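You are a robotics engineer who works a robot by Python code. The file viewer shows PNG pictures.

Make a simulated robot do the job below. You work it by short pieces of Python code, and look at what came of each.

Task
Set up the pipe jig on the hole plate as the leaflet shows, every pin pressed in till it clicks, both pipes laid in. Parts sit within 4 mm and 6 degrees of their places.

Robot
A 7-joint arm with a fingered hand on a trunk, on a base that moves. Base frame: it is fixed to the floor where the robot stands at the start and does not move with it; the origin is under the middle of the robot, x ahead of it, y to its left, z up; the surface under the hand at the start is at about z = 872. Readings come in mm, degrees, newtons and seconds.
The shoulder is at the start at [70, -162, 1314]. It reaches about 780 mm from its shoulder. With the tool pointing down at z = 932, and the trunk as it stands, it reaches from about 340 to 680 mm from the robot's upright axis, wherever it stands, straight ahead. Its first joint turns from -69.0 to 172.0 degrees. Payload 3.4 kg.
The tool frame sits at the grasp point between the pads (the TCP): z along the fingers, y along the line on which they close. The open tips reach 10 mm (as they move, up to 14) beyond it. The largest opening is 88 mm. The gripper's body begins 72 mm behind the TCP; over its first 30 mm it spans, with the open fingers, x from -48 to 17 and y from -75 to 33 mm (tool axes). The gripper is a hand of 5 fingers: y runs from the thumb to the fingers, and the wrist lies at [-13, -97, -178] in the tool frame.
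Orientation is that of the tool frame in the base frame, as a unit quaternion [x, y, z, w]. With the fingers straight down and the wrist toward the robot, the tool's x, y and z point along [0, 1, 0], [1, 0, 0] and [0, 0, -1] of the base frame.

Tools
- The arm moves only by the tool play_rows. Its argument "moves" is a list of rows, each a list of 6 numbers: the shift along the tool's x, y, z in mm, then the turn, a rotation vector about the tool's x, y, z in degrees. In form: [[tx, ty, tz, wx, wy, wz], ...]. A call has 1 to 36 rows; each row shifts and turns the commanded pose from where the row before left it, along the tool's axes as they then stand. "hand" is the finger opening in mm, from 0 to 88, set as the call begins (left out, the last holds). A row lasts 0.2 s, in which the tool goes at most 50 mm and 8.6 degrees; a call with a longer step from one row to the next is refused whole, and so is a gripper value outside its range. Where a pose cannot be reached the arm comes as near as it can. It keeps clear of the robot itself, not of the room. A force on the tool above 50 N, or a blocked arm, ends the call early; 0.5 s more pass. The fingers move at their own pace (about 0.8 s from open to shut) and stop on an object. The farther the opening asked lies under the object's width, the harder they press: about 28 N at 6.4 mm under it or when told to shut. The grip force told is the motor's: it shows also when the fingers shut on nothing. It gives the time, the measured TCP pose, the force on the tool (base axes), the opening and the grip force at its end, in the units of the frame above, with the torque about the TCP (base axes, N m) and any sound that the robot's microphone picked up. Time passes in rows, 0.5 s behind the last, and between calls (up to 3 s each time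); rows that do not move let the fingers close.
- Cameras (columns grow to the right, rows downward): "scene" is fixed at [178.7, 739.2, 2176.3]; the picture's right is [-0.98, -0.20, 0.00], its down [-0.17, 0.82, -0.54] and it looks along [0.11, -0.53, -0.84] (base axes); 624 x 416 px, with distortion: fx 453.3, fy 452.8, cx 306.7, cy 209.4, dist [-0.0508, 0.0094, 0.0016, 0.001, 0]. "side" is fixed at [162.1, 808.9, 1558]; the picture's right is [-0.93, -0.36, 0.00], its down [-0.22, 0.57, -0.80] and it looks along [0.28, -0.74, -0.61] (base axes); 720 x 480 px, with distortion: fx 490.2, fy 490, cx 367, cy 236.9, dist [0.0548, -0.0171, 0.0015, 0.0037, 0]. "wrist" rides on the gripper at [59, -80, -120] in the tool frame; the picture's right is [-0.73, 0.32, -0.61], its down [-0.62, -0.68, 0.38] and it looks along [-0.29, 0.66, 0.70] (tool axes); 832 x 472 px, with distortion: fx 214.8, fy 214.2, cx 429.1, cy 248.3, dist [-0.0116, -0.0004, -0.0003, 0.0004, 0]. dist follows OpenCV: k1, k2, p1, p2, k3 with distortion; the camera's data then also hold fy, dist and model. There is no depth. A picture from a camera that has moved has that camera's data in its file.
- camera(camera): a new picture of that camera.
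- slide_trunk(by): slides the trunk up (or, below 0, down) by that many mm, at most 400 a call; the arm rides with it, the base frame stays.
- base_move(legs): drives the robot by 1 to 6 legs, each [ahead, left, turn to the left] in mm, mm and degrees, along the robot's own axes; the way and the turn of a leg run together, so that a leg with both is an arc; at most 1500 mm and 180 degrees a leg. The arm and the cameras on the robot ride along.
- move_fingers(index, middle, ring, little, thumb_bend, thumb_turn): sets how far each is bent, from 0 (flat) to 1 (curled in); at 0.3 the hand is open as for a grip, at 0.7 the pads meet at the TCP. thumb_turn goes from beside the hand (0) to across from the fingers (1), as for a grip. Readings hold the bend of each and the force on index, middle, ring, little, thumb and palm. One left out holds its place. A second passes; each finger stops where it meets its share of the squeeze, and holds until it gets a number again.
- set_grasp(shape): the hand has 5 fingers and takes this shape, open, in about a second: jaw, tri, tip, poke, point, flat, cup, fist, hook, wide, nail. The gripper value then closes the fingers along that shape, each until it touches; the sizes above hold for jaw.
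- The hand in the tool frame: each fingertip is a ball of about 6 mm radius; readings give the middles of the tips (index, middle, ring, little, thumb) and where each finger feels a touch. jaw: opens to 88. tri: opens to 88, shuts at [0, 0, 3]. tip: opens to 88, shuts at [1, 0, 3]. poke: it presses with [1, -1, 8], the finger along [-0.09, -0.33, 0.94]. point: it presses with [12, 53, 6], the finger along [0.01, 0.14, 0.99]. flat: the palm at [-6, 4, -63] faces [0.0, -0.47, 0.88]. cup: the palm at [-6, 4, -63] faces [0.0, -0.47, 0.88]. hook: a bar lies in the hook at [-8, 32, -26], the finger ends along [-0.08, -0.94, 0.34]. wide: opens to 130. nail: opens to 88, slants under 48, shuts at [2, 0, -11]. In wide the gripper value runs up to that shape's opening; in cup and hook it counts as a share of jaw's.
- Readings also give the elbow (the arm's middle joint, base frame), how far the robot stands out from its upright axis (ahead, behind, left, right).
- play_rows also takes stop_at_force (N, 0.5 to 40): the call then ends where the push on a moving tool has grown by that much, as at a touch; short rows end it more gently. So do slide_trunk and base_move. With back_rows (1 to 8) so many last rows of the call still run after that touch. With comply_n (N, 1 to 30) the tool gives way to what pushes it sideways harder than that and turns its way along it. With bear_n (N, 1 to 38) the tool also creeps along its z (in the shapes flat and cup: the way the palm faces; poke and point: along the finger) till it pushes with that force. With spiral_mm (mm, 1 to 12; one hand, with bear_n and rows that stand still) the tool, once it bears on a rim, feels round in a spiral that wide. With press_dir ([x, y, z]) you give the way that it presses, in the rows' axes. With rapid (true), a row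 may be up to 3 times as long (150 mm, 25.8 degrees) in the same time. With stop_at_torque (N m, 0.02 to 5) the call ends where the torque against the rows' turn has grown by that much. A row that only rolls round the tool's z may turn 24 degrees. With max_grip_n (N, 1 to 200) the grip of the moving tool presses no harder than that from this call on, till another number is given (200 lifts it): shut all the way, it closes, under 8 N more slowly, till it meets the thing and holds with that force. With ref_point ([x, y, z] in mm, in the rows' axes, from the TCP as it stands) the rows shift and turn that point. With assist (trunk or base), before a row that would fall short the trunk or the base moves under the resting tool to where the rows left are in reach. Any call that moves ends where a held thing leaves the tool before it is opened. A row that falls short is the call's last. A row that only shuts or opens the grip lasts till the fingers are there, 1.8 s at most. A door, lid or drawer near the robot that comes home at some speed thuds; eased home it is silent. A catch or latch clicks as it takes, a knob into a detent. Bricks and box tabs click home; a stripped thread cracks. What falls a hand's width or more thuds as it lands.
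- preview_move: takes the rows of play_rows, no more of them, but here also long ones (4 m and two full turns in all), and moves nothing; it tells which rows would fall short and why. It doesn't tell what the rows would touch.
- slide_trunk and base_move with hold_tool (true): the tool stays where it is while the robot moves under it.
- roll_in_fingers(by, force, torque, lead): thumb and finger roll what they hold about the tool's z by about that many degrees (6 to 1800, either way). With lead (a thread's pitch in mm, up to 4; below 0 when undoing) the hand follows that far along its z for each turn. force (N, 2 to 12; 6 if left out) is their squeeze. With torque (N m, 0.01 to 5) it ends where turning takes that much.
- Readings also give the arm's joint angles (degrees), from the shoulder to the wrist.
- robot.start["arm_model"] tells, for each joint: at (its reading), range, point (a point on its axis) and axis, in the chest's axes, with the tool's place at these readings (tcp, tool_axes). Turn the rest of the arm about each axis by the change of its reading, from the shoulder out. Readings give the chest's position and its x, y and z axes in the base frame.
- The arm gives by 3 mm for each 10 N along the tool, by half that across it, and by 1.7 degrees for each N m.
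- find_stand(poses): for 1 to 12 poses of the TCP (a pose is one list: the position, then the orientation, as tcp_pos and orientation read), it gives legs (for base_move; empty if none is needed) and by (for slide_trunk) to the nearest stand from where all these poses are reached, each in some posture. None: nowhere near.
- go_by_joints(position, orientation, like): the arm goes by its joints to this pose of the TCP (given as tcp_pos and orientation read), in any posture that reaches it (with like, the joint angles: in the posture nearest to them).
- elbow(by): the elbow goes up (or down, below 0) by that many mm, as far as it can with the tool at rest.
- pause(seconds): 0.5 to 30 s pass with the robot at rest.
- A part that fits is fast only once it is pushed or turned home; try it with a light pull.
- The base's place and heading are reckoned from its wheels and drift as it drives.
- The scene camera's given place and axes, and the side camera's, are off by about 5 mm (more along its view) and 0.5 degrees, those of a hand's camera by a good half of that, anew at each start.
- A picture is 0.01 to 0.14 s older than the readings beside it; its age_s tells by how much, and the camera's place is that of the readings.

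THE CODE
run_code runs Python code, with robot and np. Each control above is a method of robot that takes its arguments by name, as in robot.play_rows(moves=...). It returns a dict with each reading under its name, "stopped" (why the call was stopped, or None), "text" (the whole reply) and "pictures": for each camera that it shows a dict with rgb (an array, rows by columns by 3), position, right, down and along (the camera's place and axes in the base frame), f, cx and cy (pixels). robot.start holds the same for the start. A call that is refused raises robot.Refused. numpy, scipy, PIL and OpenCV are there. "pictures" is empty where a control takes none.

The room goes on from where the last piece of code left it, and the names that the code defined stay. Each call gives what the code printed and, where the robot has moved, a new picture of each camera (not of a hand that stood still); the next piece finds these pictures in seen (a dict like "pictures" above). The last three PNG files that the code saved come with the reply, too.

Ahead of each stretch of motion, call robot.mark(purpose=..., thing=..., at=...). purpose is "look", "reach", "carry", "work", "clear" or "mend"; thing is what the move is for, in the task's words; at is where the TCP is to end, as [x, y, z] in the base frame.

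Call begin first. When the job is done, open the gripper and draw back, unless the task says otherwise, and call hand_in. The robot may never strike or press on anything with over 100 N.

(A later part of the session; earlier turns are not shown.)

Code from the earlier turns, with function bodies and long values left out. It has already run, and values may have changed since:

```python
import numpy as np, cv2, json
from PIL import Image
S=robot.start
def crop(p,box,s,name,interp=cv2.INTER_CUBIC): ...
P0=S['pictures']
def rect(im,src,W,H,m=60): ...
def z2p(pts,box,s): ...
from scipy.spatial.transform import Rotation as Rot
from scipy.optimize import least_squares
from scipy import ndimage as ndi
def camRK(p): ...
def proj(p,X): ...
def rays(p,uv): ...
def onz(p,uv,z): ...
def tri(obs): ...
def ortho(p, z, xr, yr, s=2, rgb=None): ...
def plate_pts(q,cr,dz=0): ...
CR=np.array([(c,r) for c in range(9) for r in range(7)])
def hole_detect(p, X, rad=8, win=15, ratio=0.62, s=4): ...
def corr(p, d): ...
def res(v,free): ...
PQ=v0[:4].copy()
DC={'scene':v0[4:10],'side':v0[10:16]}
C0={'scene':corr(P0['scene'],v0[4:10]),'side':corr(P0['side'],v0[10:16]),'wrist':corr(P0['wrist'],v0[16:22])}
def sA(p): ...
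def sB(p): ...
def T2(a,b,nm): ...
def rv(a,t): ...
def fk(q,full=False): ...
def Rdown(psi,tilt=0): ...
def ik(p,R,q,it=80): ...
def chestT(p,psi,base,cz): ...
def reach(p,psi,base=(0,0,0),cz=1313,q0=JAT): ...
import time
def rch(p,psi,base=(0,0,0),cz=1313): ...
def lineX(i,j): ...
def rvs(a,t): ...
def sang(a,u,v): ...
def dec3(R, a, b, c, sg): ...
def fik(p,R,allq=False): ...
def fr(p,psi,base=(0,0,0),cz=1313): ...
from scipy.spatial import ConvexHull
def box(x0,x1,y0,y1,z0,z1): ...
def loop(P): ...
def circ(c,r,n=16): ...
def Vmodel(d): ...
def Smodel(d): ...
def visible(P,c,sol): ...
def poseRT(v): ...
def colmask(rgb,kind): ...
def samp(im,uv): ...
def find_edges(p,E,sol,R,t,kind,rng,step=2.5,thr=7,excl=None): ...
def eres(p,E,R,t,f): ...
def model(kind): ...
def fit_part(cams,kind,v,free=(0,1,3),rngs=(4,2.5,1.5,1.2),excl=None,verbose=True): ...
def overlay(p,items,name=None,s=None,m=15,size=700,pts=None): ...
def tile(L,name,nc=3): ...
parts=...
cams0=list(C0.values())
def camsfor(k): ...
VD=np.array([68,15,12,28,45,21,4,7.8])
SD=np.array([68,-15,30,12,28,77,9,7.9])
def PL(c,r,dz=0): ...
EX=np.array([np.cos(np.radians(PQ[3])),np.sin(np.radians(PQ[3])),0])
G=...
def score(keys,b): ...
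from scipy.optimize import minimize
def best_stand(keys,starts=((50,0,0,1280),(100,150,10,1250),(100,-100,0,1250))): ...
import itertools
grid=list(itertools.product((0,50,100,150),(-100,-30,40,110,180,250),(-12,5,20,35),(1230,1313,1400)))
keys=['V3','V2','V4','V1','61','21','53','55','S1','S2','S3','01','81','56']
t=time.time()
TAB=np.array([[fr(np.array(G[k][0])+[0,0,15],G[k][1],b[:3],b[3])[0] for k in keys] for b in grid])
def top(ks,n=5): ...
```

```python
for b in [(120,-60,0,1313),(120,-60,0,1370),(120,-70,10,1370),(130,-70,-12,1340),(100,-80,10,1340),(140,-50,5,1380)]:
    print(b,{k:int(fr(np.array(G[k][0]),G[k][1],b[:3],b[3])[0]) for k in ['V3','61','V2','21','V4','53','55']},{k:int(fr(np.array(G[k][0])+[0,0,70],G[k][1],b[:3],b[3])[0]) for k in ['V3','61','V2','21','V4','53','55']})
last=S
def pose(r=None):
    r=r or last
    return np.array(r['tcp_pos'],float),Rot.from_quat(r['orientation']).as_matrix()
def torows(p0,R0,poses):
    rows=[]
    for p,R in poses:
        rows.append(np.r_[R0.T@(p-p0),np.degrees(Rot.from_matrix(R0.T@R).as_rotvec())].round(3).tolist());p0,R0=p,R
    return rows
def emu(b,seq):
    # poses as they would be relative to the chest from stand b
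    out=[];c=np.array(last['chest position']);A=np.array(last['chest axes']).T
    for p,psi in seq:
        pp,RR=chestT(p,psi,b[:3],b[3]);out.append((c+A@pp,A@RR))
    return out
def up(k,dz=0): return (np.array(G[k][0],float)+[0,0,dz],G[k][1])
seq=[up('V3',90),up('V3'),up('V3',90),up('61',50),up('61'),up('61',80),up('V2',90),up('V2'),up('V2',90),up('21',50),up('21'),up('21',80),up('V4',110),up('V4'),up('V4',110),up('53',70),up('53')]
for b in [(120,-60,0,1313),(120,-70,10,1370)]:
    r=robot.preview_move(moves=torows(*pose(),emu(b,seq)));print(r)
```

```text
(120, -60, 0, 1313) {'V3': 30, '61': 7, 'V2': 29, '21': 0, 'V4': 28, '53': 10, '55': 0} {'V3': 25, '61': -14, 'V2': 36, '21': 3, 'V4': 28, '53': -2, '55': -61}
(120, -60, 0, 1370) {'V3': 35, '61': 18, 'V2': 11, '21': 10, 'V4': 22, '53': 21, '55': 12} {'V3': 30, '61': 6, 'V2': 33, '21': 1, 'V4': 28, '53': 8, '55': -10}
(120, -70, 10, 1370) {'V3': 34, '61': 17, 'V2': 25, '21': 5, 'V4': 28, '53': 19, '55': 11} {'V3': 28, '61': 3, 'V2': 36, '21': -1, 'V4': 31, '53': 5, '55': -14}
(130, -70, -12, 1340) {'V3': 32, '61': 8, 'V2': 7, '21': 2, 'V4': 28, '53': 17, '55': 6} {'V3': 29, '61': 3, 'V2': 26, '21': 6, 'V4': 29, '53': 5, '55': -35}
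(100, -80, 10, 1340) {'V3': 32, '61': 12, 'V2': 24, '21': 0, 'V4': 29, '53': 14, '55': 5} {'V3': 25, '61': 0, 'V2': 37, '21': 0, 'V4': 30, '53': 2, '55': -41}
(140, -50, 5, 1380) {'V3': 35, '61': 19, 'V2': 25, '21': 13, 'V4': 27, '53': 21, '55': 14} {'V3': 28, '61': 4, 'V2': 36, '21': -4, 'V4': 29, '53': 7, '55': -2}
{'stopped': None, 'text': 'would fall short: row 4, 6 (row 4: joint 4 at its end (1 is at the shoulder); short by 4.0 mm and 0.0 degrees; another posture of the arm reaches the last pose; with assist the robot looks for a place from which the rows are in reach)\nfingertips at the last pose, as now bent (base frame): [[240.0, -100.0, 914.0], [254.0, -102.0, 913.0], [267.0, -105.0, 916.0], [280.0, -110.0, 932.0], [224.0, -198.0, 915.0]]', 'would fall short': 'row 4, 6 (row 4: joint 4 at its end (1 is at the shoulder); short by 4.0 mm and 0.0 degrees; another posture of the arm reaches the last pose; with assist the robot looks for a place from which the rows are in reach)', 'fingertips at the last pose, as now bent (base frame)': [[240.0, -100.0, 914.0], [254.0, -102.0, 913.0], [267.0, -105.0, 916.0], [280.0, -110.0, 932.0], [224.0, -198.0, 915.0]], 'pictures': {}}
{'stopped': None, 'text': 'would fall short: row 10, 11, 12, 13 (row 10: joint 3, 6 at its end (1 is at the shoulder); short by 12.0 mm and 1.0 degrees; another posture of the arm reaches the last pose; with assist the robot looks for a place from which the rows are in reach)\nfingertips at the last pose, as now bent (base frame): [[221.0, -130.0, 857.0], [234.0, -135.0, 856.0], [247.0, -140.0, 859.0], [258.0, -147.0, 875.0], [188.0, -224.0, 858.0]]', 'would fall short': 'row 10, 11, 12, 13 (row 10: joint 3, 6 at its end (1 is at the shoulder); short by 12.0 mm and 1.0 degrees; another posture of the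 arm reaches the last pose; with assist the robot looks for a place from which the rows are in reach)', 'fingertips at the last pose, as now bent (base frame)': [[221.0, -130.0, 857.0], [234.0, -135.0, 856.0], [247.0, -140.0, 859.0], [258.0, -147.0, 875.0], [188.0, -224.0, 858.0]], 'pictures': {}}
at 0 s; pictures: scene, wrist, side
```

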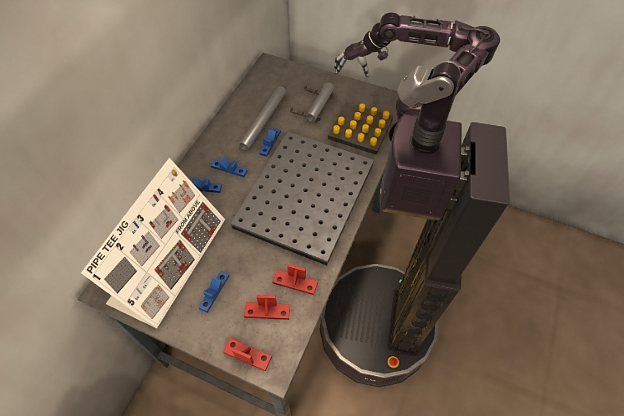

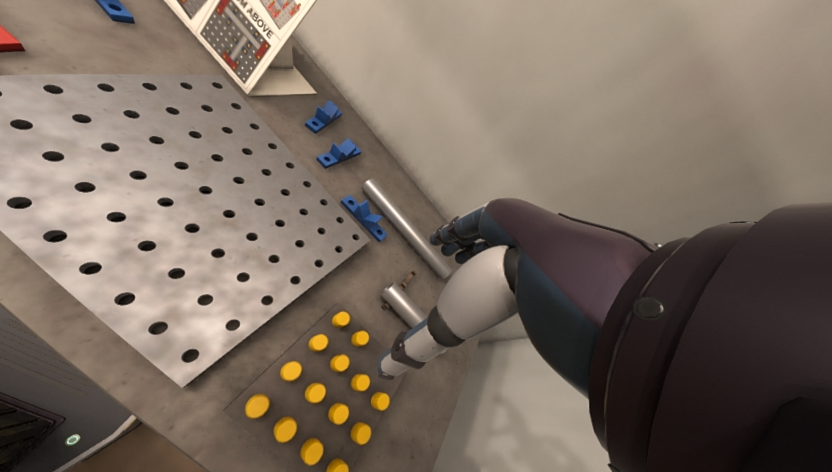

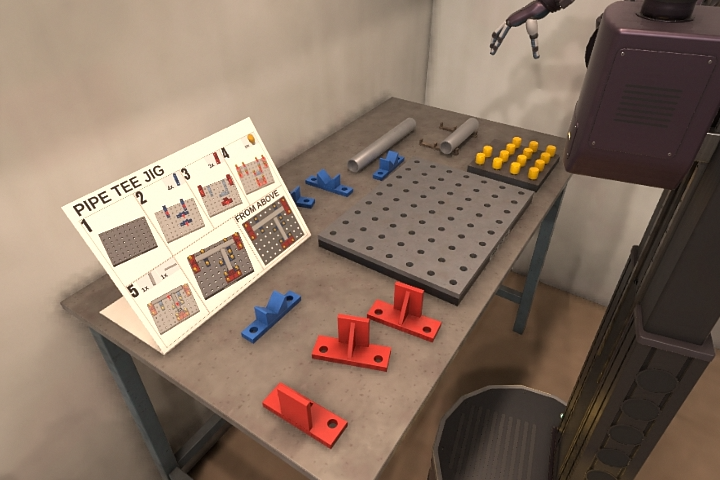

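```python
grid=list(itertools.product((-30,0,30,60,90,120),(-160,-120,-80,-40,0,40,80,120,160,200,240),(-24,-12,0,12,24),(1260,1313,1360,1400)))
keys=['V3','V2','V4','V1','61','21','53','55','S1','S2','S3','01','81','56']
t=time.time();TAB=np.array([[min(fr(np.array(G[k][0])+[0,0,dz],G[k][1],b[:3],b[3])[0] for dz in(0,55)) for k in keys] for b in grid]);print(time.time()-t)
top(['V3','61','V4','53']);top(['V3','61','V4','55']);top(['V2','21','V1','55']);top(['V2','21','V1','55','S1','01','S2','56','S3']);top(['V3','61','V2','21','V1','55']);top(['V1','55','S1','01','S2','56','S3']);top(['V3','V2','V4','61','21','53'])
```

```text
61.854429483413696
['V3', '61', 'V4', '53']
   (90, -80, 12, 1400) 13 {'V3': 33, 'V2': 2, 'V4': 13, 'V1': -57, '61': 13, '21': 1, '53': 16, '55': 6, 'S1': 28, 'S2': 5, 'S3': -107, '01': 36, '81': 21, '56': 5}
   (120, -40, 24, 1400) 13 {'V3': 34, 'V2': 31, 'V4': 13, 'V1': 8, '61': 13, '21': -5, '53': 16, '55': 10, 'S1': 23, 'S2': 29, 'S3': -37, '01': 21, '81': 9, '56': -1}
   (90, -80, 24, 1400) 12 {'V3': 33, 'V2': 16, 'V4': 16, 'V1': -27, '61': 12, '21': -3, '53': 15, '55': 7, 'S1': 29, 'S2': 21, 'S3': -78, '01': 29, '81': 11, '56': 1}
   (120, -40, 12, 1400) 12 {'V3': 34, 'V2': 18, 'V4': 12, 'V1': -16, '61': 13, '21': -4, '53': 16, '55': 8, 'S1': 27, 'S2': 16, 'S3': -64, '01': 28, '81': 15, '56': 1}
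   (60, -120, 24, 1400) 11 {'V3': 33, 'V2': -2, 'V4': 16, 'V1': -68, '61': 11, '21': 1, '53': 16, '55': 6, 'S1': 33, 'S2': 6, 'S3': -121, '01': 38, '81': 15, '56': 6}
['V3', '61', 'V4', '55']
   (120, -40, 24, 1400) 10 {'V3': 34, 'V2': 31, 'V4': 13, 'V1': 8, '61': 13, '21': -5, '53': 16, '55': 10, 'S1': 23, 'S2': 29, 'S3': -37, '01': 21, '81': 9, '56': -1}
   (120, -40, 12, 1400) 8 {'V3': 34, 'V2': 18, 'V4': 12, 'V1': -16, '61': 13, '21': -4, '53': 16, '55': 8, 'S1': 27, 'S2': 16, 'S3': -64, '01': 28, '81': 15, '56': 1}
   (90, -80, 24, 1400) 7 {'V3': 33, 'V2': 16, 'V4': 16, 'V1': -27, '61': 12, '21': -3, '53': 15, '55': 7, 'S1': 29, 'S2': 21, 'S3': -78, '01': 29, '81': 11, '56': 1}
   (120, -80, 24, 1400) 7 {'V3': 29, 'V2': 30, 'V4': 26, 'V1': -10, '61': 9, '21': -5, '53': 12, '55': 7, 'S1': 25, 'S2': 21, 'S3': -70, '01': 23, '81': 11, '56': -4}
   (120, 0, 24, 1360) 7 {'V3': 38, 'V2': 43, 'V4': 12, 'V1': 35, '61': 9, '21': -7, '53': 9, '55': 7, 'S1': 11, 'S2': 38, 'S3': 1, '01': 14, '81': 9, '56': -27}
['V2', '21', 'V1', '55']
   (120, 200, 24, 1360) 14 {'V3': 24, 'V2': 17, 'V4': -126, 'V1': 41, '61': 19, '21': 14, '53': 6, '55': 19, 'S1': -8, 'S2': 11, 'S3': 31, '01': 21, '81': -33, '56': 11}
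   (120, 120, 24, 1400) 14 {'V3': 33, 'V2': 20, 'V4': -84, 'V1': 51, '61': 24, '21': 14, '53': 10, '55': 31, 'S1': 7, 'S2': 27, 'S3': 27, '01': 25, '81': 7, '56': 7}
   (90, 160, 24, 1360) 13 {'V3': 25, 'V2': 13, 'V4': -108, 'V1': 49, '61': 19, '21': 13, '53': 8, '55': 20, 'S1': 0, 'S2': 19, 'S3': 35, '01': 29, '81': -7, '56': 18}
   (120, 240, 12, 1313) 12 {'V3': 23, 'V2': 16, 'V4': -132, 'V1': 39, '61': 25, '21': 12, '53': 6, '55': 14, 'S1': -35, 'S2': 7, 'S3': 27, '01': 30, '81': -39, '56': 20}
   (120, 120, 12, 1400) 11 {'V3': 29, 'V2': 11, 'V4': -79, 'V1': 36, '61': 25, '21': 13, '53': 10, '55': 16, 'S1': 11, 'S2': 33, 'S3': 14, '01': 28, '81': 9, '56': 13}
['V2', '21', 'V1', '55', 'S1', '01', 'S2', '56', 'S3']
   (120, 120, 12, 1400) 11 {'V3': 29, 'V2': 11, 'V4': -79, 'V1': 36, '61': 25, '21': 13, '53': 10, '55': 16, 'S1': 11, 'S2': 33, 'S3': 14, '01': 28, '81': 9, '56': 13}
   (90, 80, 24, 1400) 11 {'V3': 31, 'V2': 12, 'V4': -70, 'V1': 31, '61': 25, '21': 11, '53': 9, '55': 28, 'S1': 12, 'S2': 36, 'S3': 18, '01': 28, '81': 6, '56': 12}
   (60, 80, 24, 1360) 8 {'V3': 33, 'V2': 11, 'V4': -66, 'V1': 34, '61': 26, '21': 9, '53': 10, '55': 16, 'S1': 8, 'S2': 34, 'S3': 22, '01': 29, '81': 9, '56': 8}
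   (120, 120, 24, 1400) 7 {'V3': 33, 'V2': 20, 'V4': -84, 'V1': 51, '61': 24, '21': 14, '53': 10, '55': 31, 'S1': 7, 'S2': 27, 'S3': 27, '01': 25, '81': 7, '56': 7}
   (90, 120, 24, 1400) 6 {'V3': 22, 'V2': 6, 'V4': -98, 'V1': 39, '61': 25, '21': 17, '53': 5, '55': 16, 'S1': 10, 'S2': 31, 'S3': 27, '01': 31, '81': 3, '56': 9}
['V3', '61', 'V2', '21', 'V1', '55']
   (120, 200, 24, 1360) 14 {'V3': 24, 'V2': 17, 'V4': -126, 'V1': 41, '61': 19, '21': 14, '53': 6, '55': 19, 'S1': -8, 'S2': 11, 'S3': 31, '01': 21, '81': -33, '56': 11}
   (120, 120, 24, 1400) 14 {'V3': 33, 'V2': 20, 'V4': -84, 'V1': 51, '61': 24, '21': 14, '53': 10, '55': 31, 'S1': 7, 'S2': 27, 'S3': 27, '01': 25, '81': 7, '56': 7}
   (90, 160, 24, 1360) 13 {'V3': 25, 'V2': 13, 'V4': -108, 'V1': 49, '61': 19, '21': 13, '53': 8, '55': 20, 'S1': 0, 'S2': 19, 'S3': 35, '01': 29, '81': -7, '56': 18}
   (120, 240, 12, 1313) 12 {'V3': 23, 'V2': 16, 'V4': -132, 'V1': 39, '61': 25, '21': 12, '53': 6, '55': 14, 'S1': -35, 'S2': 7, 'S3': 27, '01': 30, '81': -39, '56': 20}
   (120, 120, 12, 1400) 11 {'V3': 29, 'V2': 11, 'V4': -79, 'V1': 36, '61': 25, '21': 13, '53': 10, '55': 16, 'S1': 11, 'S2': 33, 'S3': 14, '01': 28, '81': 9, '56': 13}
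['V1', '55', 'S1', '01', 'S2', '56', 'S3']
   (120, 240, -12, 1400) 15 {'V3': -35, 'V2': -57, 'V4': -177, 'V1': 22, '61': 46, '21': 32, '53': 21, '55': 26, 'S1': 16, 'S2': 35, 'S3': 15, '01': 39, '81': -69, '56': 19}
   (60, 80, 24, 1400) 15 {'V3': 18, 'V2': -4, 'V4': -86, 'V1': 19, '61': 24, '21': 12, '53': 10, '55': 24, 'S1': 15, 'S2': 41, 'S3': 18, '01': 34, '81': 7, '56': 15}
   (90, 240, -12, 1360) 13 {'V3': -35, 'V2': -60, 'V4': -176, 'V1': 22, '61': 53, '21': 31, '53': 20, '55': 18, 'S1': 13, 'S2': 34, 'S3': 15, '01': 33, '81': -66, '56': 18}
   (60, 120, 24, 1400) 13 {'V3': 10, 'V2': -12, 'V4': -113, 'V1': 27, '61': 24, '21': 19, '53': 8, '55': 18, 'S1': 13, 'S2': 35, 'S3': 27, '01': 37, '81': -3, '56': 20}
   (60, 240, 0, 1360) 12 {'V3': -37, 'V2': -61, 'V4': -182, 'V1': 25, '61': 49, '21': 31, '53': 19, '55': 15, 'S1': 12, 'S2': 32, 'S3': 25, '01': 34, '81': -74, '56': 20}
['V3', 'V2', 'V4', '61', '21', '53']
   (120, 0, -24, 1260) 7 {'V3': 31, 'V2': 7, 'V4': 9, 'V1': -25, '61': 7, '21': 10, '53': 11, '55': -31, 'S1': 9, 'S2': -9, 'S3': -46, '01': 35, '81': 21, '56': -11}
   (90, 0, -12, 1260) 6 {'V3': 31, 'V2': 11, 'V4': 11, 'V1': -9, '61': 6, '21': 7, '53': 10, '55': -33, 'S1': 19, 'S2': 1, 'S3': -40, '01': 34, '81': 18, '56': -17}
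   (60, 0, 0, 1260) 5 {'V3': 32, 'V2': 14, 'V4': 9, 'V1': -1, '61': 6, '21': 5, '53': 11, '55': -29, 'S1': 18, 'S2': 14, 'S3': -28, '01': 33, '81': 23, '56': -19}
   (120, -40, -24, 1260) 4 {'V3': 31, 'V2': 5, 'V4': 19, 'V1': -39, '61': 4, '21': 8, '53': 7, '55': -50, 'S1': 2, 'S2': -17, 'S3': -80, '01': 30, '81': 24, '56': -11}
   (30, -40, 12, 1260) 4 {'V3': 31, 'V2': 14, 'V4': 15, 'V1': -10, '61': 4, '21': 4, '53': 8, '55': -42, 'S1': 22, 'S2': 21, 'S3': -46, '01': 33, '81': 26, '56': -23}
at 0 s; pictures: none, as the robot has not moved
```

```python
def show(r,extra=()):
    global last
    last=r
    for k in ('stopped','time','tcp_pos','orientation','force','torque','grip_width','finger_force','finger forces','fingertips','joint angles','chest position')+tuple(extra):
        if k in r: print(k,r[k],end='; ')
    known={'stopped','text','pictures','time','tcp_pos','orientation','force','torque','grip_width','finger_force','shape','bend','finger forces','fingertips','joint angles','elbow','trunk travel left (down, up)','robot x, y, heading','stands out','chest position','chest axes'}
    for k in r:
        if k not in known: print('\n  *',k,r[k],end='')
    print();return r
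robot.mark(purpose='reach',thing='V-block',at=[549,-375,865])
r=show(robot.set_grasp(shape='tri'),('bend',))
pw=robot.camera(camera='wrist');print(pw.keys())
# pipes
def zc(p,box,s): return z2p([p],box,s)[0]
print('LP near',tri([(C0['side'],zc((746,549),(270,105),9)),(C0['scene'],zc((293,347),(170,60),4))]))
print('SP near',tri([(C0['side'],zc((324,385),(410,105),9)),(C0['scene'],zc((564,231),(170,60),4))]))
```

```text
stopped None; time 0.9; tcp_pos [268.2, -442.0, 1188.6]; orientation [0.707, 0.707, 0.001, 0.0]; force [-0.5, 0.3, -0.5]; torque [-0.01, 0.0, -0.01]; grip_width 86.7; finger_force 0.2; finger forces [0.0, 0.1, 0.0, 0.0, 0.0, 0.0]; fingertips [[7.0, 48.9, 1.9], [-7.5, 50.2, 2.9], [-21.2, -6.0, -41.9], [-30.9, -7.5, -47.5], [0.6, -49.9, 0.3]]; joint angles [75.8, 127.5, -72.6, 126.3, 100.3, -52.7, 0.2]; chest position [-1.0, -2.7, 1313.0]; bend [0.31, 0.3, 0.92, 0.93, 0.3, 0.97]; 
dict_keys(['stopped', 'text', 'taken', 'pictures'])
LP near (array([ 637.87, -318.72,  872.88]), [array([-0.2, -0. ]), array([ 0.1, -0. ])])
SP near (array([ 415.94, -512.73,  877.78]), [array([0.2, 0. ]), array([-0.1, -0. ])])
at 1 s; pictures: scene, wrist, side
```

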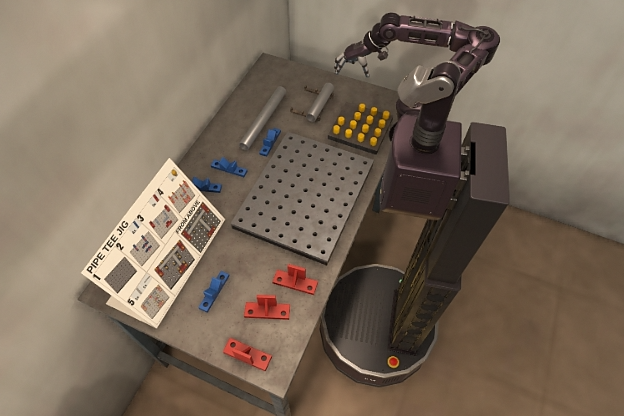

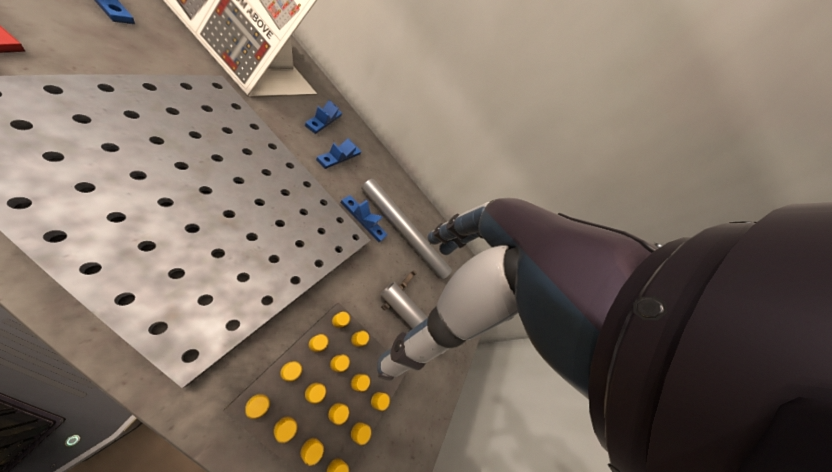

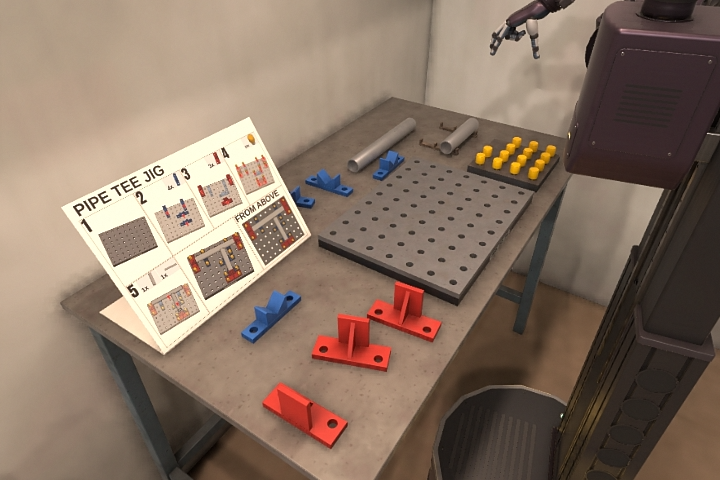

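```python
def fixed(pics): return [corr(pics[n],DC[n]) for n in('scene','side')]
p0,R0=pose()
grid_=np.array([(-23,y,z) for y in range(-30,61,10) for z in range(-60,11,10)],float)
cs=fixed(seen)
tips=np.array(last['fingertips'])
a=overlay(cs[1],[],pts=np.vstack([tips,[[-23,y,z] for y in range(-30,61,2) for z in(-20,-30)]])@R0.T+p0,size=900,m=25)
b=overlay(cs[0],[],pts=np.vstack([tips])@R0.T+p0,size=600,m=25)
tile([a,b],'a.png')
```

```text
at 1 s; pictures: a.png
```

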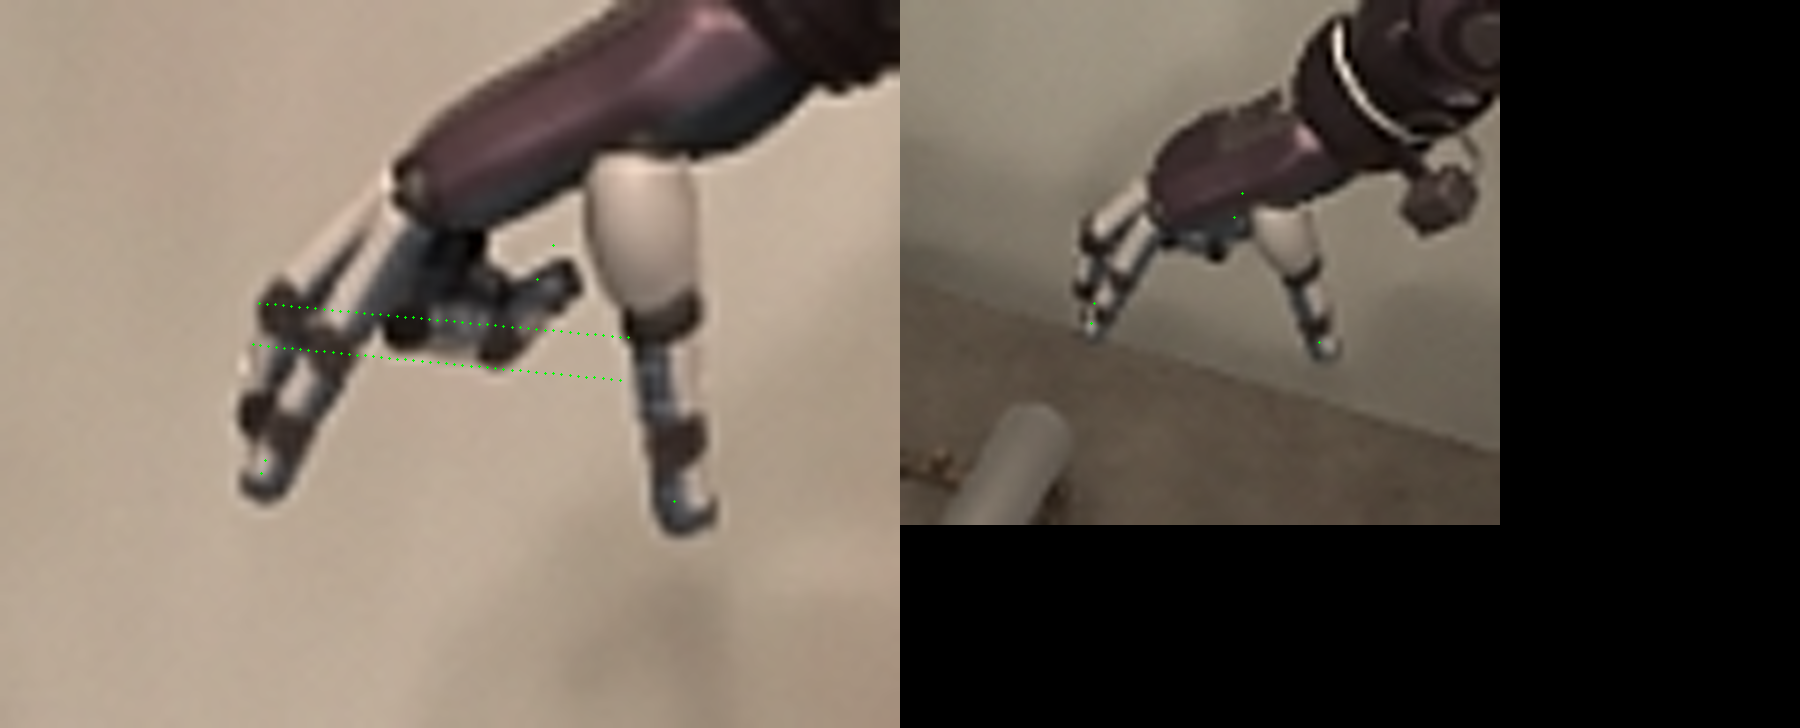

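```python
def H(R,t):
    T=np.eye(4);T[:3,:3]=R;T[:3,3]=t;return T
def camT(p): return H(camRK(p)[0].T,p['position'])
def setcam(p,T):
    o=dict(p);o['position']=T[:3,3].copy();o['right'],o['down'],o['along']=T[:3,0].copy(),T[:3,1].copy(),T[:3,2].copy();return o
def dT(d): return H(Rot.from_rotvec(np.radians(d[3:6])).as_matrix(),d[:3])
def Td(T): return np.r_[T[:3,3],np.degrees(Rot.from_matrix(T[:3,:3]).as_rotvec())]
inv=np.linalg.inv
WO=np.eye(4)      # odometry frame -> plate-fixed world
HE=inv(camT(P0['wrist']))@camT(C0['wrist'])
blocked=set()
def locate(p,guess,verbose=True,win=20,maxd=480):
    c=setcam(p,guess);use=[]
    for it in range(2):
        use=[]
        for cr in CR:
            if tuple(cr) in blocked: continue
            X=plate_pts(PQ,cr)[0]
            if np.linalg.norm(X-c['position'])>(maxd if p['f']<300 else 9999): continue
            h=hole_detect(c,X,win=(win if it==0 else 12),s=4)
            if h and 7.1<h[2]<8.6: use.append((X,h[0]))
        if len(use)<4:
            if verbose: print('locate: only',len(use),'holes')
            return None
        X=np.array([u[0] for u in use]);uv=np.array([u[1] for u in use]);T0=camT(c)
        def r(d):
            T=T0@dT(d);return np.r_[(proj(setcam(p,T),X)-uv).ravel(),Td(inv(guess)@T)*[.02,.02,.02,.2,.2,.2]]
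        s=least_squares(r,np.zeros(6),loss='soft_l1',f_scale=.5)
        s=least_squares(r,s.x,loss='cauchy',f_scale=.25);c=setcam(p,T0@dT(s.x))
    e=np.linalg.norm(s.fun[:-6].reshape(-1,2),axis=1);c['n']=int((e<.6).sum())
    cov=inv(s.jac.T@s.jac)*.15**2;c['cov']=cov
    if verbose: print('locate n',len(use),'good',c['n'],'med px %.2f'%np.median(e),'vs guess',Td(inv(guess)@camT(c)),'sd',np.sqrt(np.diag(cov)))
    return c
SAMP=[];stand=0
def wristcam(r=None,add=True,update=True,**k):
    global WO
    p=(r or last)['pictures']['wrist'] if (r or last).get('pictures') and 'wrist' in (r or last)['pictures'] else robot.camera(camera='wrist')['pictures']['wrist']
    g=WO@camT(p)@HE;c=locate(p,g,**k)
    if c is None or c['n']<6: return setcam(p,g)
    if add: SAMP.append((stand,camT(p),camT(c),c['cov']))
    if update: WO=camT(c)@inv(camT(p)@HE)
    return c
def handeye(verbose=True):
    global HE,WO,WOS
    st=sorted({s[0] for s in SAMP})
    def mk(x): return dT(x[:6]),{s:dT(x[6+6*i:12+6*i]) for i,s in enumerate(st)}
    Ls=[np.linalg.cholesky(inv(s[3]+np.diag([.25,.25,.25,.06,.06,.06])**2)).T for s in SAMP]
    def r(x):
        he,W=mk(x);o=[x[:3]/2.5,x[3:6]/.25]
        for i,s in enumerate(st): o.append(x[6+6*i:12+6*i]/[30,30,2,.15,.15,2]);
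        for i in range(1,len(st)): o.append((x[8+6*i:11+6*i]-x[8:11])/[.7,.07,.07])
        for s,L in zip(SAMP,Ls): o.append(L@Td(inv(s[2])@W[s[0]]@s[1]@he))
        return np.concatenate(o)
    s=least_squares(r,np.zeros(6+6*len(st)),loss='soft_l1',f_scale=2);HE,WOS=mk(s.x)
    if verbose:
        print('HE',s.x[:6],'sd',np.sqrt(np.diag(inv(s.jac.T@s.jac)))[:6],{k:Td(v) for k,v in WOS.items()})
        for s_ in SAMP[-6:]:
            D=WOS[s_[0]]@s_[1]@HE;print('  res',s_[0],D[:3,3]-s_[2][:3,3],Td(inv(s_[2])@D)[3:])
    WO=SAMP[-1][2]@inv(SAMP[-1][1]@HE) if SAMP[-1][0]==stand else WO
def tcpO(r=None): p,R=pose(r);return H(R,p)
def tcpW(r=None): return WO@tcpO(r)
def yaw(T): return np.degrees(np.arctan2(T[1,1],T[0,1]))
def TP(p,psi): return H(Rdown(psi),np.array(p,float))
def path(T0,way,vmax=44,wmax=7.8,acc=14,rad=45,turn=(0,1),vend=0,vlast=None):
    # way: list of positions, the last entry a 4x4 pose; corners rounded, the turn spread over a share of the way
    T1=way[-1];P=[T0[:3,3]]+[np.array(w,float) for w in way[:-1]]+[T1[:3,3]]
    D=[P[0]]
    for i in range(1,len(P)-1):
        a,b=P[i-1]-P[i],P[i+1]-P[i];la,lb=np.linalg.norm(a),np.linalg.norm(b)
        A=P[i]+a/la*min(rad,la*(.6 if i==1 else .5));B=P[i]+b/lb*min(rad,lb*(.6 if i==len(P)-2 else .5))
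        D+=list(np.linspace(D[-1],A,30)[1:]);u=np.linspace(0,1,30)[1:,None];D+=list((1-u)**2*A+2*u*(1-u)*P[i]+u*u*B)
    D+=list(np.linspace(D[-1],P[-1],60)[1:]);D=np.array(D)
    s=np.r_[0,np.cumsum(np.linalg.norm(np.diff(D,axis=0),axis=1)+1e-6)];L=s[-1];g=np.linspace(0,L,400);D=np.c_[[np.interp(g,s,D[:,k]) for k in range(3)]].T
    u=np.clip((g/L-turn[0])/(turn[1]-turn[0]),0,1);u=.5*u+.5*u*u*(3-2*u)
    w=Rot.from_matrix(T0[:3,:3].T@T1[:3,:3]).as_rotvec();ang=np.degrees(np.linalg.norm(w))
    e=np.maximum(np.diff(g),np.diff(u)*ang*vmax/wmax);m=np.r_[0,np.cumsum(e)]
    v=np.minimum(vmax,np.minimum(np.sqrt(2*acc*m+1),np.sqrt(2*acc*.8*(m[-1]-m)+1+vend**2)))
    t=np.r_[0,np.cumsum(e/((v[1:]+v[:-1])/2))];n=max(1,int(np.ceil(t[-1])));tt=np.linspace(0,t[-1],n+1)[1:]
    return [H(T0[:3,:3]@Rot.from_rotvec(w*np.interp(x,t,u)).as_matrix(),[np.interp(x,t,D[:,k]) for k in range(3)]) for x in tt]
def rows_of(T0,Ts): return torows(T0[:3,3],T0[:3,:3],[(T[:3,3],T[:3,:3]) for T in Ts])
def prev(rows):
    r=robot.preview_move(moves=rows);return r.get('would fall short')
def go(way,hand=None,check=True,pre=0,post=0,kw={},**k):
    T0=tcpW();rows=[[0]*6]*pre+rows_of(T0,path(T0,way,**k))+[[0]*6]*post
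    if check:
        f=prev(rows[:36])
        if f and not str(f).startswith('no'): raise RuntimeError(f)
    a=dict(kw)
    if hand is not None: a['hand']=hand
    assert len(rows)<=36,len(rows)
    r=show(robot.play_rows(moves=rows,**a));T=tcpW();print('rows',len(rows),'W',T[:3,3],'yaw %.2f'%yaw(T),'err',T[:3,3]-way[-1][:3,3]);return r
c=wristcam(S);print(Td(WO));print(prev([[0,0,1,0,0,0]]))
for b in [(40,-90,0,1313),(50,-100,0,1313),(60,-80,0,1313)]:
    print(b,{k:[int(fr(np.array(G[k][0])+[0,0,dz],G[k][1],b[:3],b[3])[0]) for dz in(0,60)] for k in ['V4','53','V3','55','61']})
    print(prev(torows(*pose(),emu(b,[up('V4',60),up('V4'),up('V4',100),up('53',60),up('53'),up('53',70),up('V3',80),up('V3'),up('V3',100),up('55',60),up('55')]))))
```

```text
locate n 17 good 17 med px 0.07 vs guess [ 0.18  0.02  0.46 -0.02 -0.06  0.04] sd [0.71 1.71 0.81 0.16 0.13 0.15]
[-0.45  1.07  0.3   0.06  0.04 -0.02]
None
(40, -90, 0, 1313) {'V4': [13, 23], '53': [21, 12], 'V3': [28, 32], '55': [5, -21], '61': [12, 10]}
row 10 (row 10: joint 4 at its end (1 is at the shoulder); short by 47.0 mm and 10.0 degrees; another posture of the arm reaches the last pose; with assist the robot looks for a place from which the rows are in reach)
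(50, -100, 0, 1313) {'V4': [20, 27], '53': [19, 10], 'V3': [33, 30], '55': [4, -29], '61': [9, 6]}
row 10, 11 (row 10: joint 4 at its end (1 is at the shoulder); short by 67.0 mm and 14.0 degrees; another posture of the arm reaches the last pose; with assist the robot looks for a place from which the rows are in reach)
(60, -80, 0, 1313) {'V4': [20, 25], '53': [18, 9], 'V3': [37, 30], '55': [4, -31], '61': [11, 7]}
row 10, 11 (row 10: joint 4 at its end (1 is at the shoulder); short by 75.0 mm and 16.0 degrees; another posture of the arm reaches the last pose; with assist the robot looks for a place from which the rows are in reach)
at 1 s; pictures: scene, wrist, side
```

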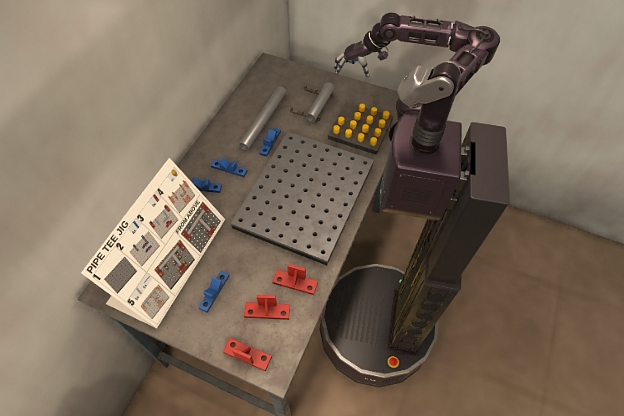

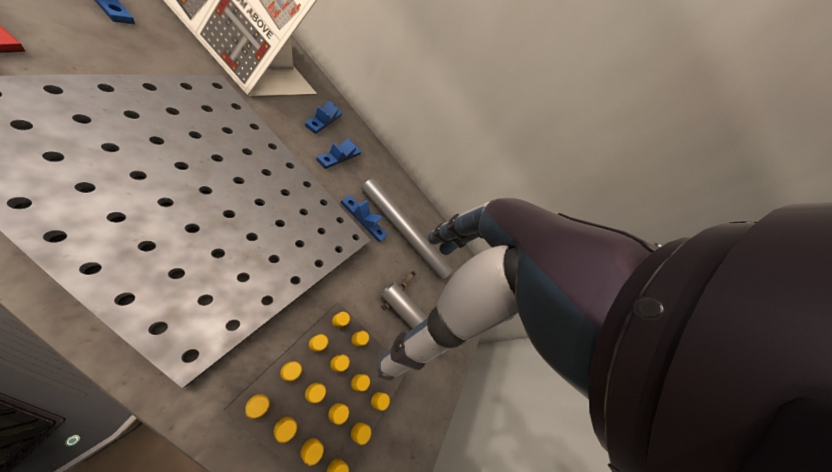

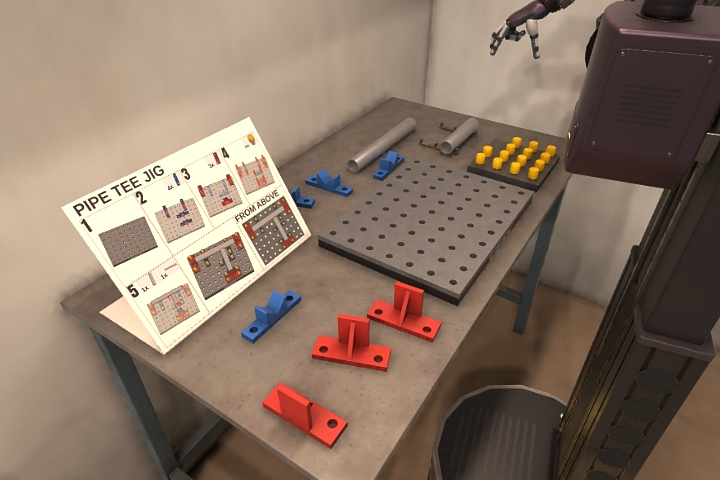

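```python
robot.mark(purpose='reach',thing='V-block',at=[549,-375,888])
r=show(robot.base_move(legs=[[45,-85,0]]),('robot x, y, heading',));stand=1
c=wristcam(maxd=650)
v=parts['V4']
r=go([[v[0]-15,v[1]-3,1010],TP([v[0],v[1],935],v[3])],hand=74,turn=(0,.9),rad=70)
c=wristcam()
handeye()
```

```text
stopped None; time 2.7; tcp_pos [313.1, -525.9, 1188.8]; orientation [0.707, 0.707, 0.001, 0.0]; force [-0.2, -0.2, 0.1]; torque [-0.01, -0.01, 0.0]; grip_width 86.7; finger_force 0.0; finger forces [0.0, 0.0, 0.0, 0.0, 0.0, 0.0]; fingertips [[7.0, 48.9, 1.9], [-7.5, 50.2, 2.9], [-20.6, -6.5, -45.9], [-30.4, -7.5, -52.0], [0.6, -49.9, 0.3]]; joint angles [75.8, 127.5, -72.6, 126.4, 100.3, -52.7, 0.3]; chest position [43.3, -87.8, 1313.4]; robot x, y, heading [44.7, -84.4, 0.1]; 
locate n 39 good 39 med px 0.08 vs guess [-0.04 -0.9  -0.36 -0.01 -0.06 -0.13] sd [0.29 0.36 0.36 0.03 0.05 0.03]
stopped None; time 6.7; tcp_pos [551.6, -376.3, 936.4]; orientation [0.087, 0.996, 0.002, 0.0]; force [-0.1, -0.1, -0.7]; torque [-0.01, 0.02, 0.03]; grip_width 74.2; finger_force 0.0; finger forces [0.0, 0.1, 0.1, 0.1, 0.0, 0.0]; fingertips [[7.2, 42.4, 4.3], [-8.1, 43.6, 3.1], [-20.6, -6.5, -45.9], [-30.8, -7.2, -51.4], [0.0, -44.1, 2.3]]; joint angles [62.3, 52.5, -84.1, 59.5, 124.2, -61.8, -90.7]; chest position [45.2, -88.0, 1311.8]; 
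  * joints allow a turn about the tool's z of [40.0, -20.0]
rows 15 W [ 551.32 -375.38  935.95] yaw 80.10 err [ 2.76 -0.75  0.95]
locate n 35 good 35 med px 0.10 vs guess [-0.11 -2.65  0.91 -0.03  0.16 -0.07] sd [0.11 0.11 0.11 0.02 0.02 0.02]
HE [ 1.72 -0.75  3.2   0.    0.21  0.05] sd [0.99 0.67 1.18 0.16 0.11 0.17] {0: array([-1.45,  2.84, -0.3 ,  0.08,  0.03, -0.1 ]), 1: array([-2.24,  2.93, -0.08,  0.08,  0.03, -0.01])}
  res 0 [0.4  0.35 0.28] [-0.05  0.   -0.05]
  res 1 [-0.15  0.05 -0.1 ] [0.02 0.02 0.02]
  res 1 [ 0.01 -0.02  0.02] [-0.01 -0.03 -0.02]
at 7 s; pictures: scene, wrist, side
```

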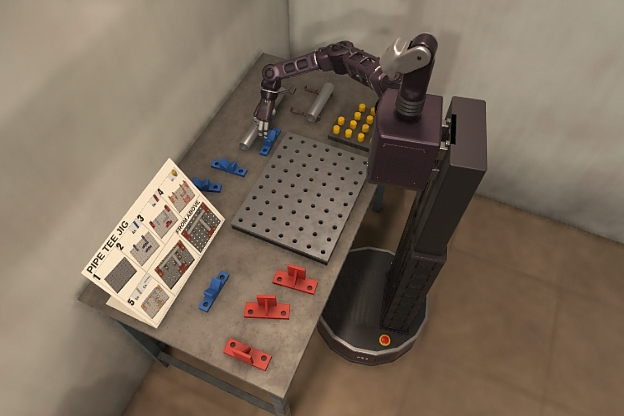

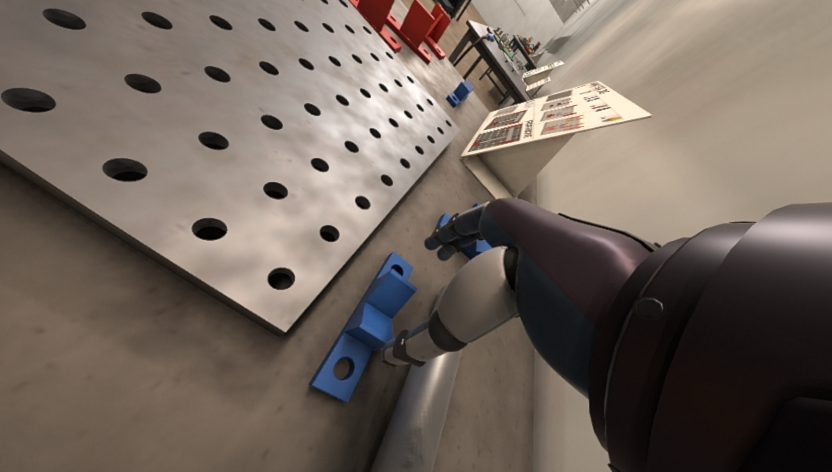

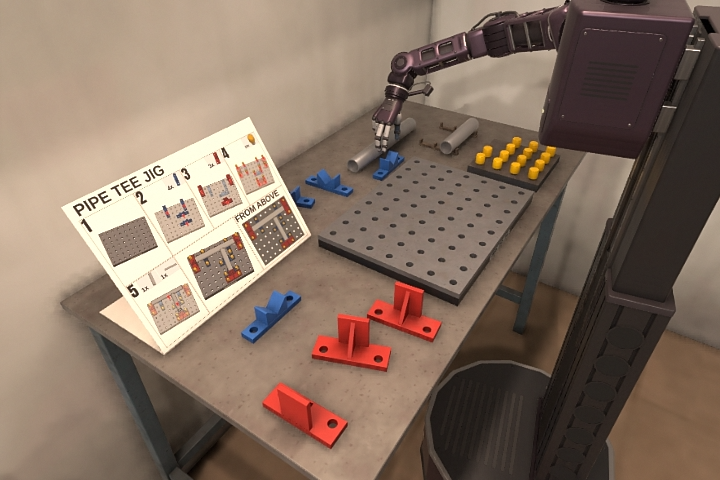

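```python
v=fit_part([c],'V',parts['V4'],free=(0,1,2,3))
v=fit_part([c]+cams0,'V',v,free=(0,1,2,3))
for it in range(3):
    cs=[c,cams0[1],cams0[2]]
    FF=[find_edges(p,*model('V'),*poseRT(v),'V',1.5) for p in cs]
    def r_(x): return np.concatenate([eres(p,Vmodel(x[:8])[0],*poseRT(x[8:]),f) for p,f in zip(cs,FF)]+[(x[:8]-VD)*.1])
    s=least_squares(r_,np.r_[VD,v],loss='cauchy',f_scale=.3);VD=s.x[:8];v=s.x[8:]
print(VD,v,tcpW()[:3,3])
overlay(c,[(model('V'),v)],'a.png',size=1000,m=30)
```

```text
V [ 549.   -375.23  849.69   80.41] n [273] mad 0.19
V [ 548.83 -375.27  850.16   80.38] n [271, 291, 246, 305] mad 0.19
[67.99 15.08 11.51 28.   43.94 19.13  4.04  8.04] [ 548.93 -375.17  850.65   80.37] [ 549.77 -374.81  935.51]
at 7 s; pictures: a.png
```

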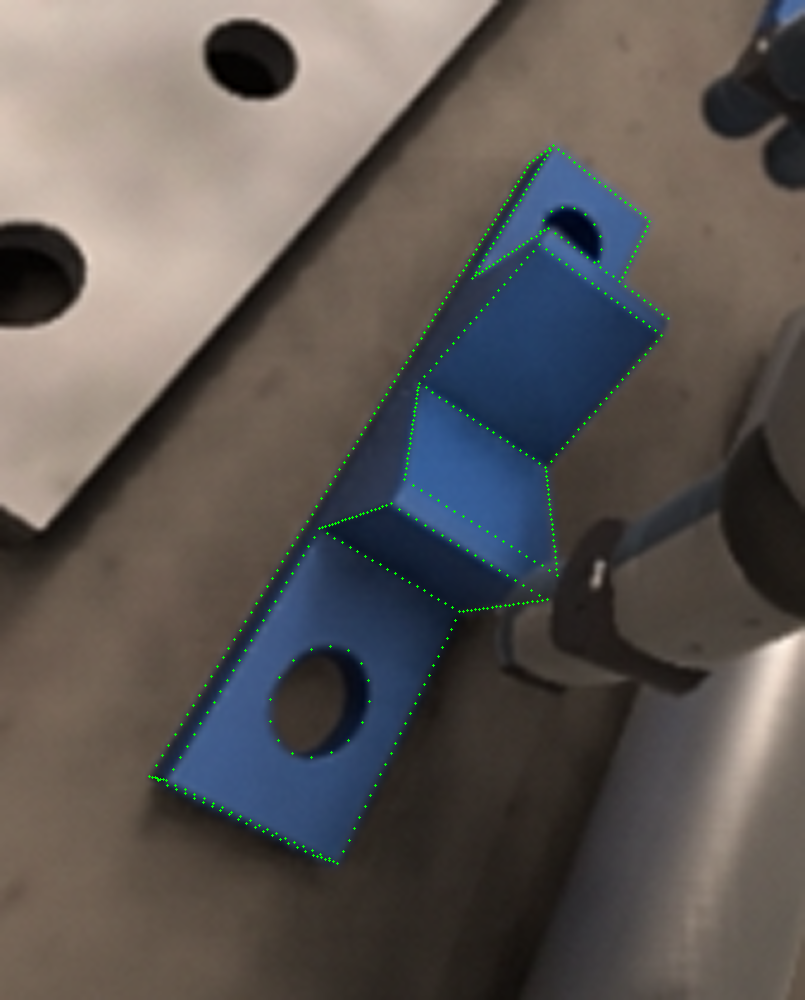

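```python
VD=np.array([68,15,12,28,44.3,19.8,4,8.]);ZT=850.3
parts['V4']=np.array([v[0],v[1],ZT,v[3]])
r=go([TP([v[0],v[1],887],v[3])],acc=10)
r=show(robot.play_rows(moves=[[0]*6],hand=0,max_grip_n=20))
c=wristcam()
v=fit_part([c],'V',parts['V4'],free=(0,1,2,3));v6=fit_part([c],'V',np.r_[v,0,0],free=range(6))
T=tcpW();print(T[:3,3],yaw(T))
overlay(c,[(model('V'),v6)],'a.png',size=1000,m=40)
```

```text
stopped None; time 8.0; tcp_pos [548.7, -374.8, 886.8]; orientation [0.082, 0.997, -0.001, 0.0]; force [0.1, -0.5, 0.6]; torque [-0.01, -0.01, 0.01]; grip_width 74.2; finger_force 0.1; finger forces [0.1, 0.0, 0.0, 0.1, 0.1, 0.0]; fingertips [[7.2, 42.4, 4.3], [-8.1, 43.6, 3.1], [-20.6, -6.5, -45.9], [-30.8, -7.2, -51.4], [0.0, -44.1, 2.3]]; joint angles [56.7, 46.1, -81.7, 48.1, 125.2, -61.8, -98.7]; chest position [45.2, -88.0, 1311.8]; 
  * joints allow a turn about the tool's z of [40.0, -20.0]
rows 5 W [ 546.85 -373.21  885.91] yaw 80.57 err [-2.08  1.96 -1.09]
stopped None; time 9.5; tcp_pos [548.8, -374.7, 887.0]; orientation [0.082, 0.997, -0.001, 0.0]; force [-0.8, 0.5, 0.6]; torque [0.0, -0.04, 0.01]; grip_width 53.0; finger_force 18.0; finger forces [1.7, 0.4, 0.0, 0.0, 1.3, 0.0]; fingertips [[6.7, 28.3, 2.3], [-7.9, 29.1, 3.0], [-20.6, -6.5, -45.9], [-30.8, -7.2, -51.4], [-0.8, -36.8, 1.9]]; joint angles [56.7, 46.2, -81.8, 48.3, 125.1, -61.8, -98.6]; chest position [45.2, -87.7, 1311.8]; 
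  * mean force [0.06, 0.11, -0.29]
  * touch [[7.1, 24.9, 3.6], [-7.7, 25.2, 3.4], None, None, [-0.4, -30.8, 1.7]]
  * joints allow a turn about the tool's z of [40.0, -20.0]
locate n 26 good 26 med px 0.09 vs guess [-0.05 -0.25 -0.73 -0.1   0.13  0.01] sd [0.1  0.09 0.09 0.02 0.03 0.03]
V [ 548.72 -375.34  850.58   80.4 ] n [194] mad 0.13
V [ 548.82 -375.36  850.64   80.35   -0.32    0.01] n [195] mad 0.09
[ 546.88 -373.52  886.82] 80.45526943393662
at 10 s; pictures: scene, wrist, side, a.png
```

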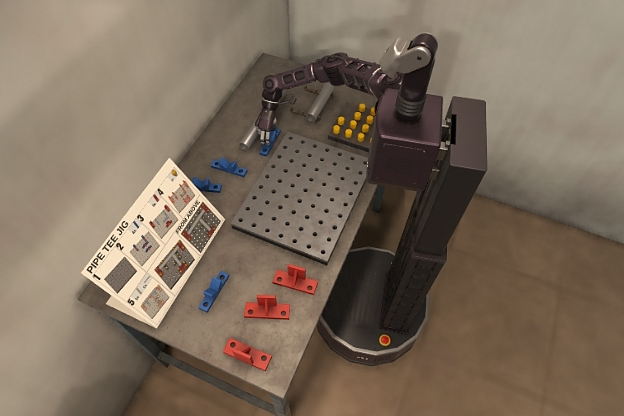

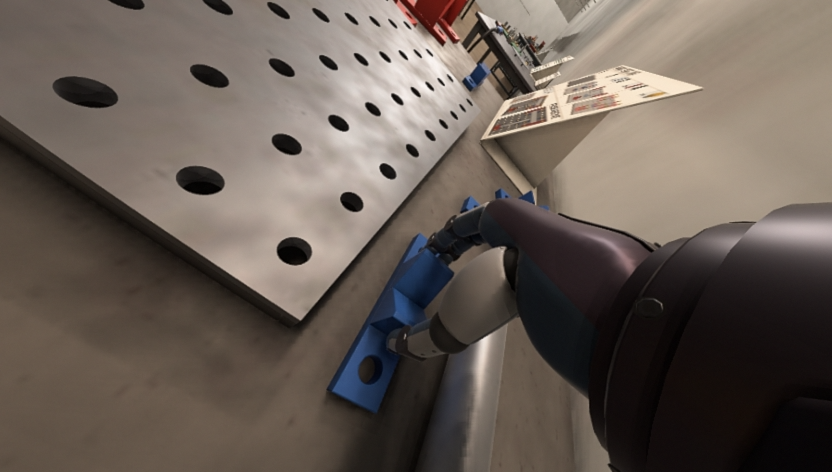

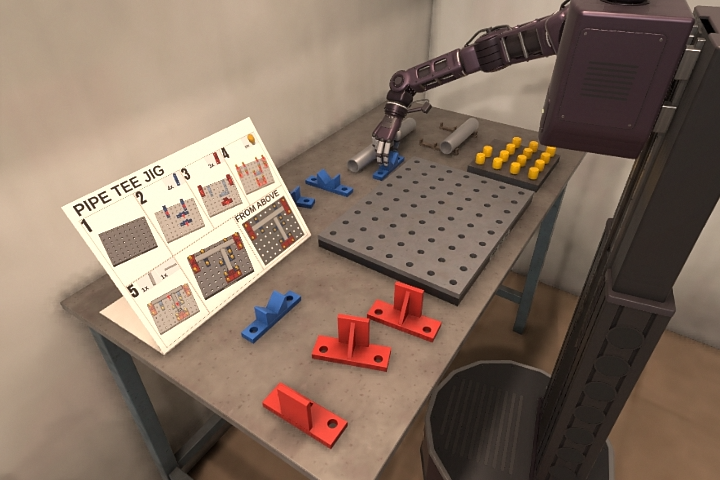

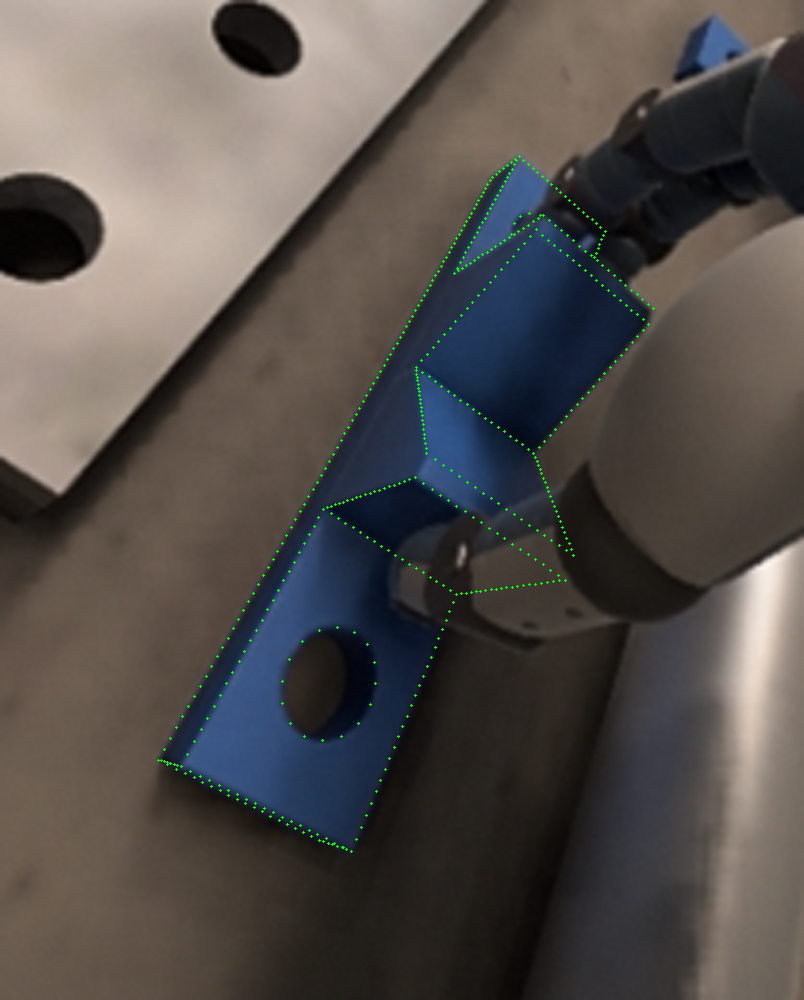

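```python
r=show(robot.pause(seconds=0.5),('bend',))
```

```text
stopped None; time 10.0; tcp_pos [549.1, -375.2, 886.7]; orientation [0.083, 0.997, -0.002, 0.0]; force [0.1, 0.1, -0.6]; torque [-0.02, -0.02, -0.04]; grip_width 48.0; finger_force 19.9; finger forces [9.7, 10.1, 0.1, 0.0, 19.6, 0.0]; fingertips [[8.7, 28.8, 2.6], [-6.7, 28.8, 3.4], [-20.8, -6.1, -51.3], [-29.9, -7.0, -55.0], [-0.3, -33.8, 1.7]]; joint angles [56.7, 46.2, -81.8, 48.2, 125.1, -61.7, -98.6]; chest position [45.5, -87.9, 1311.8]; bend [0.49, 0.49, 0.97, 0.99, 0.48, 0.99]; 
  * mean force [0.48, 0.11, -0.09]
  * touch [[7.8, 24.5, 3.8], [-7.5, 25.2, 3.8], None, None, [-0.6, -30.6, 2.3]]
at 10 s; pictures: scene, wrist, side
```

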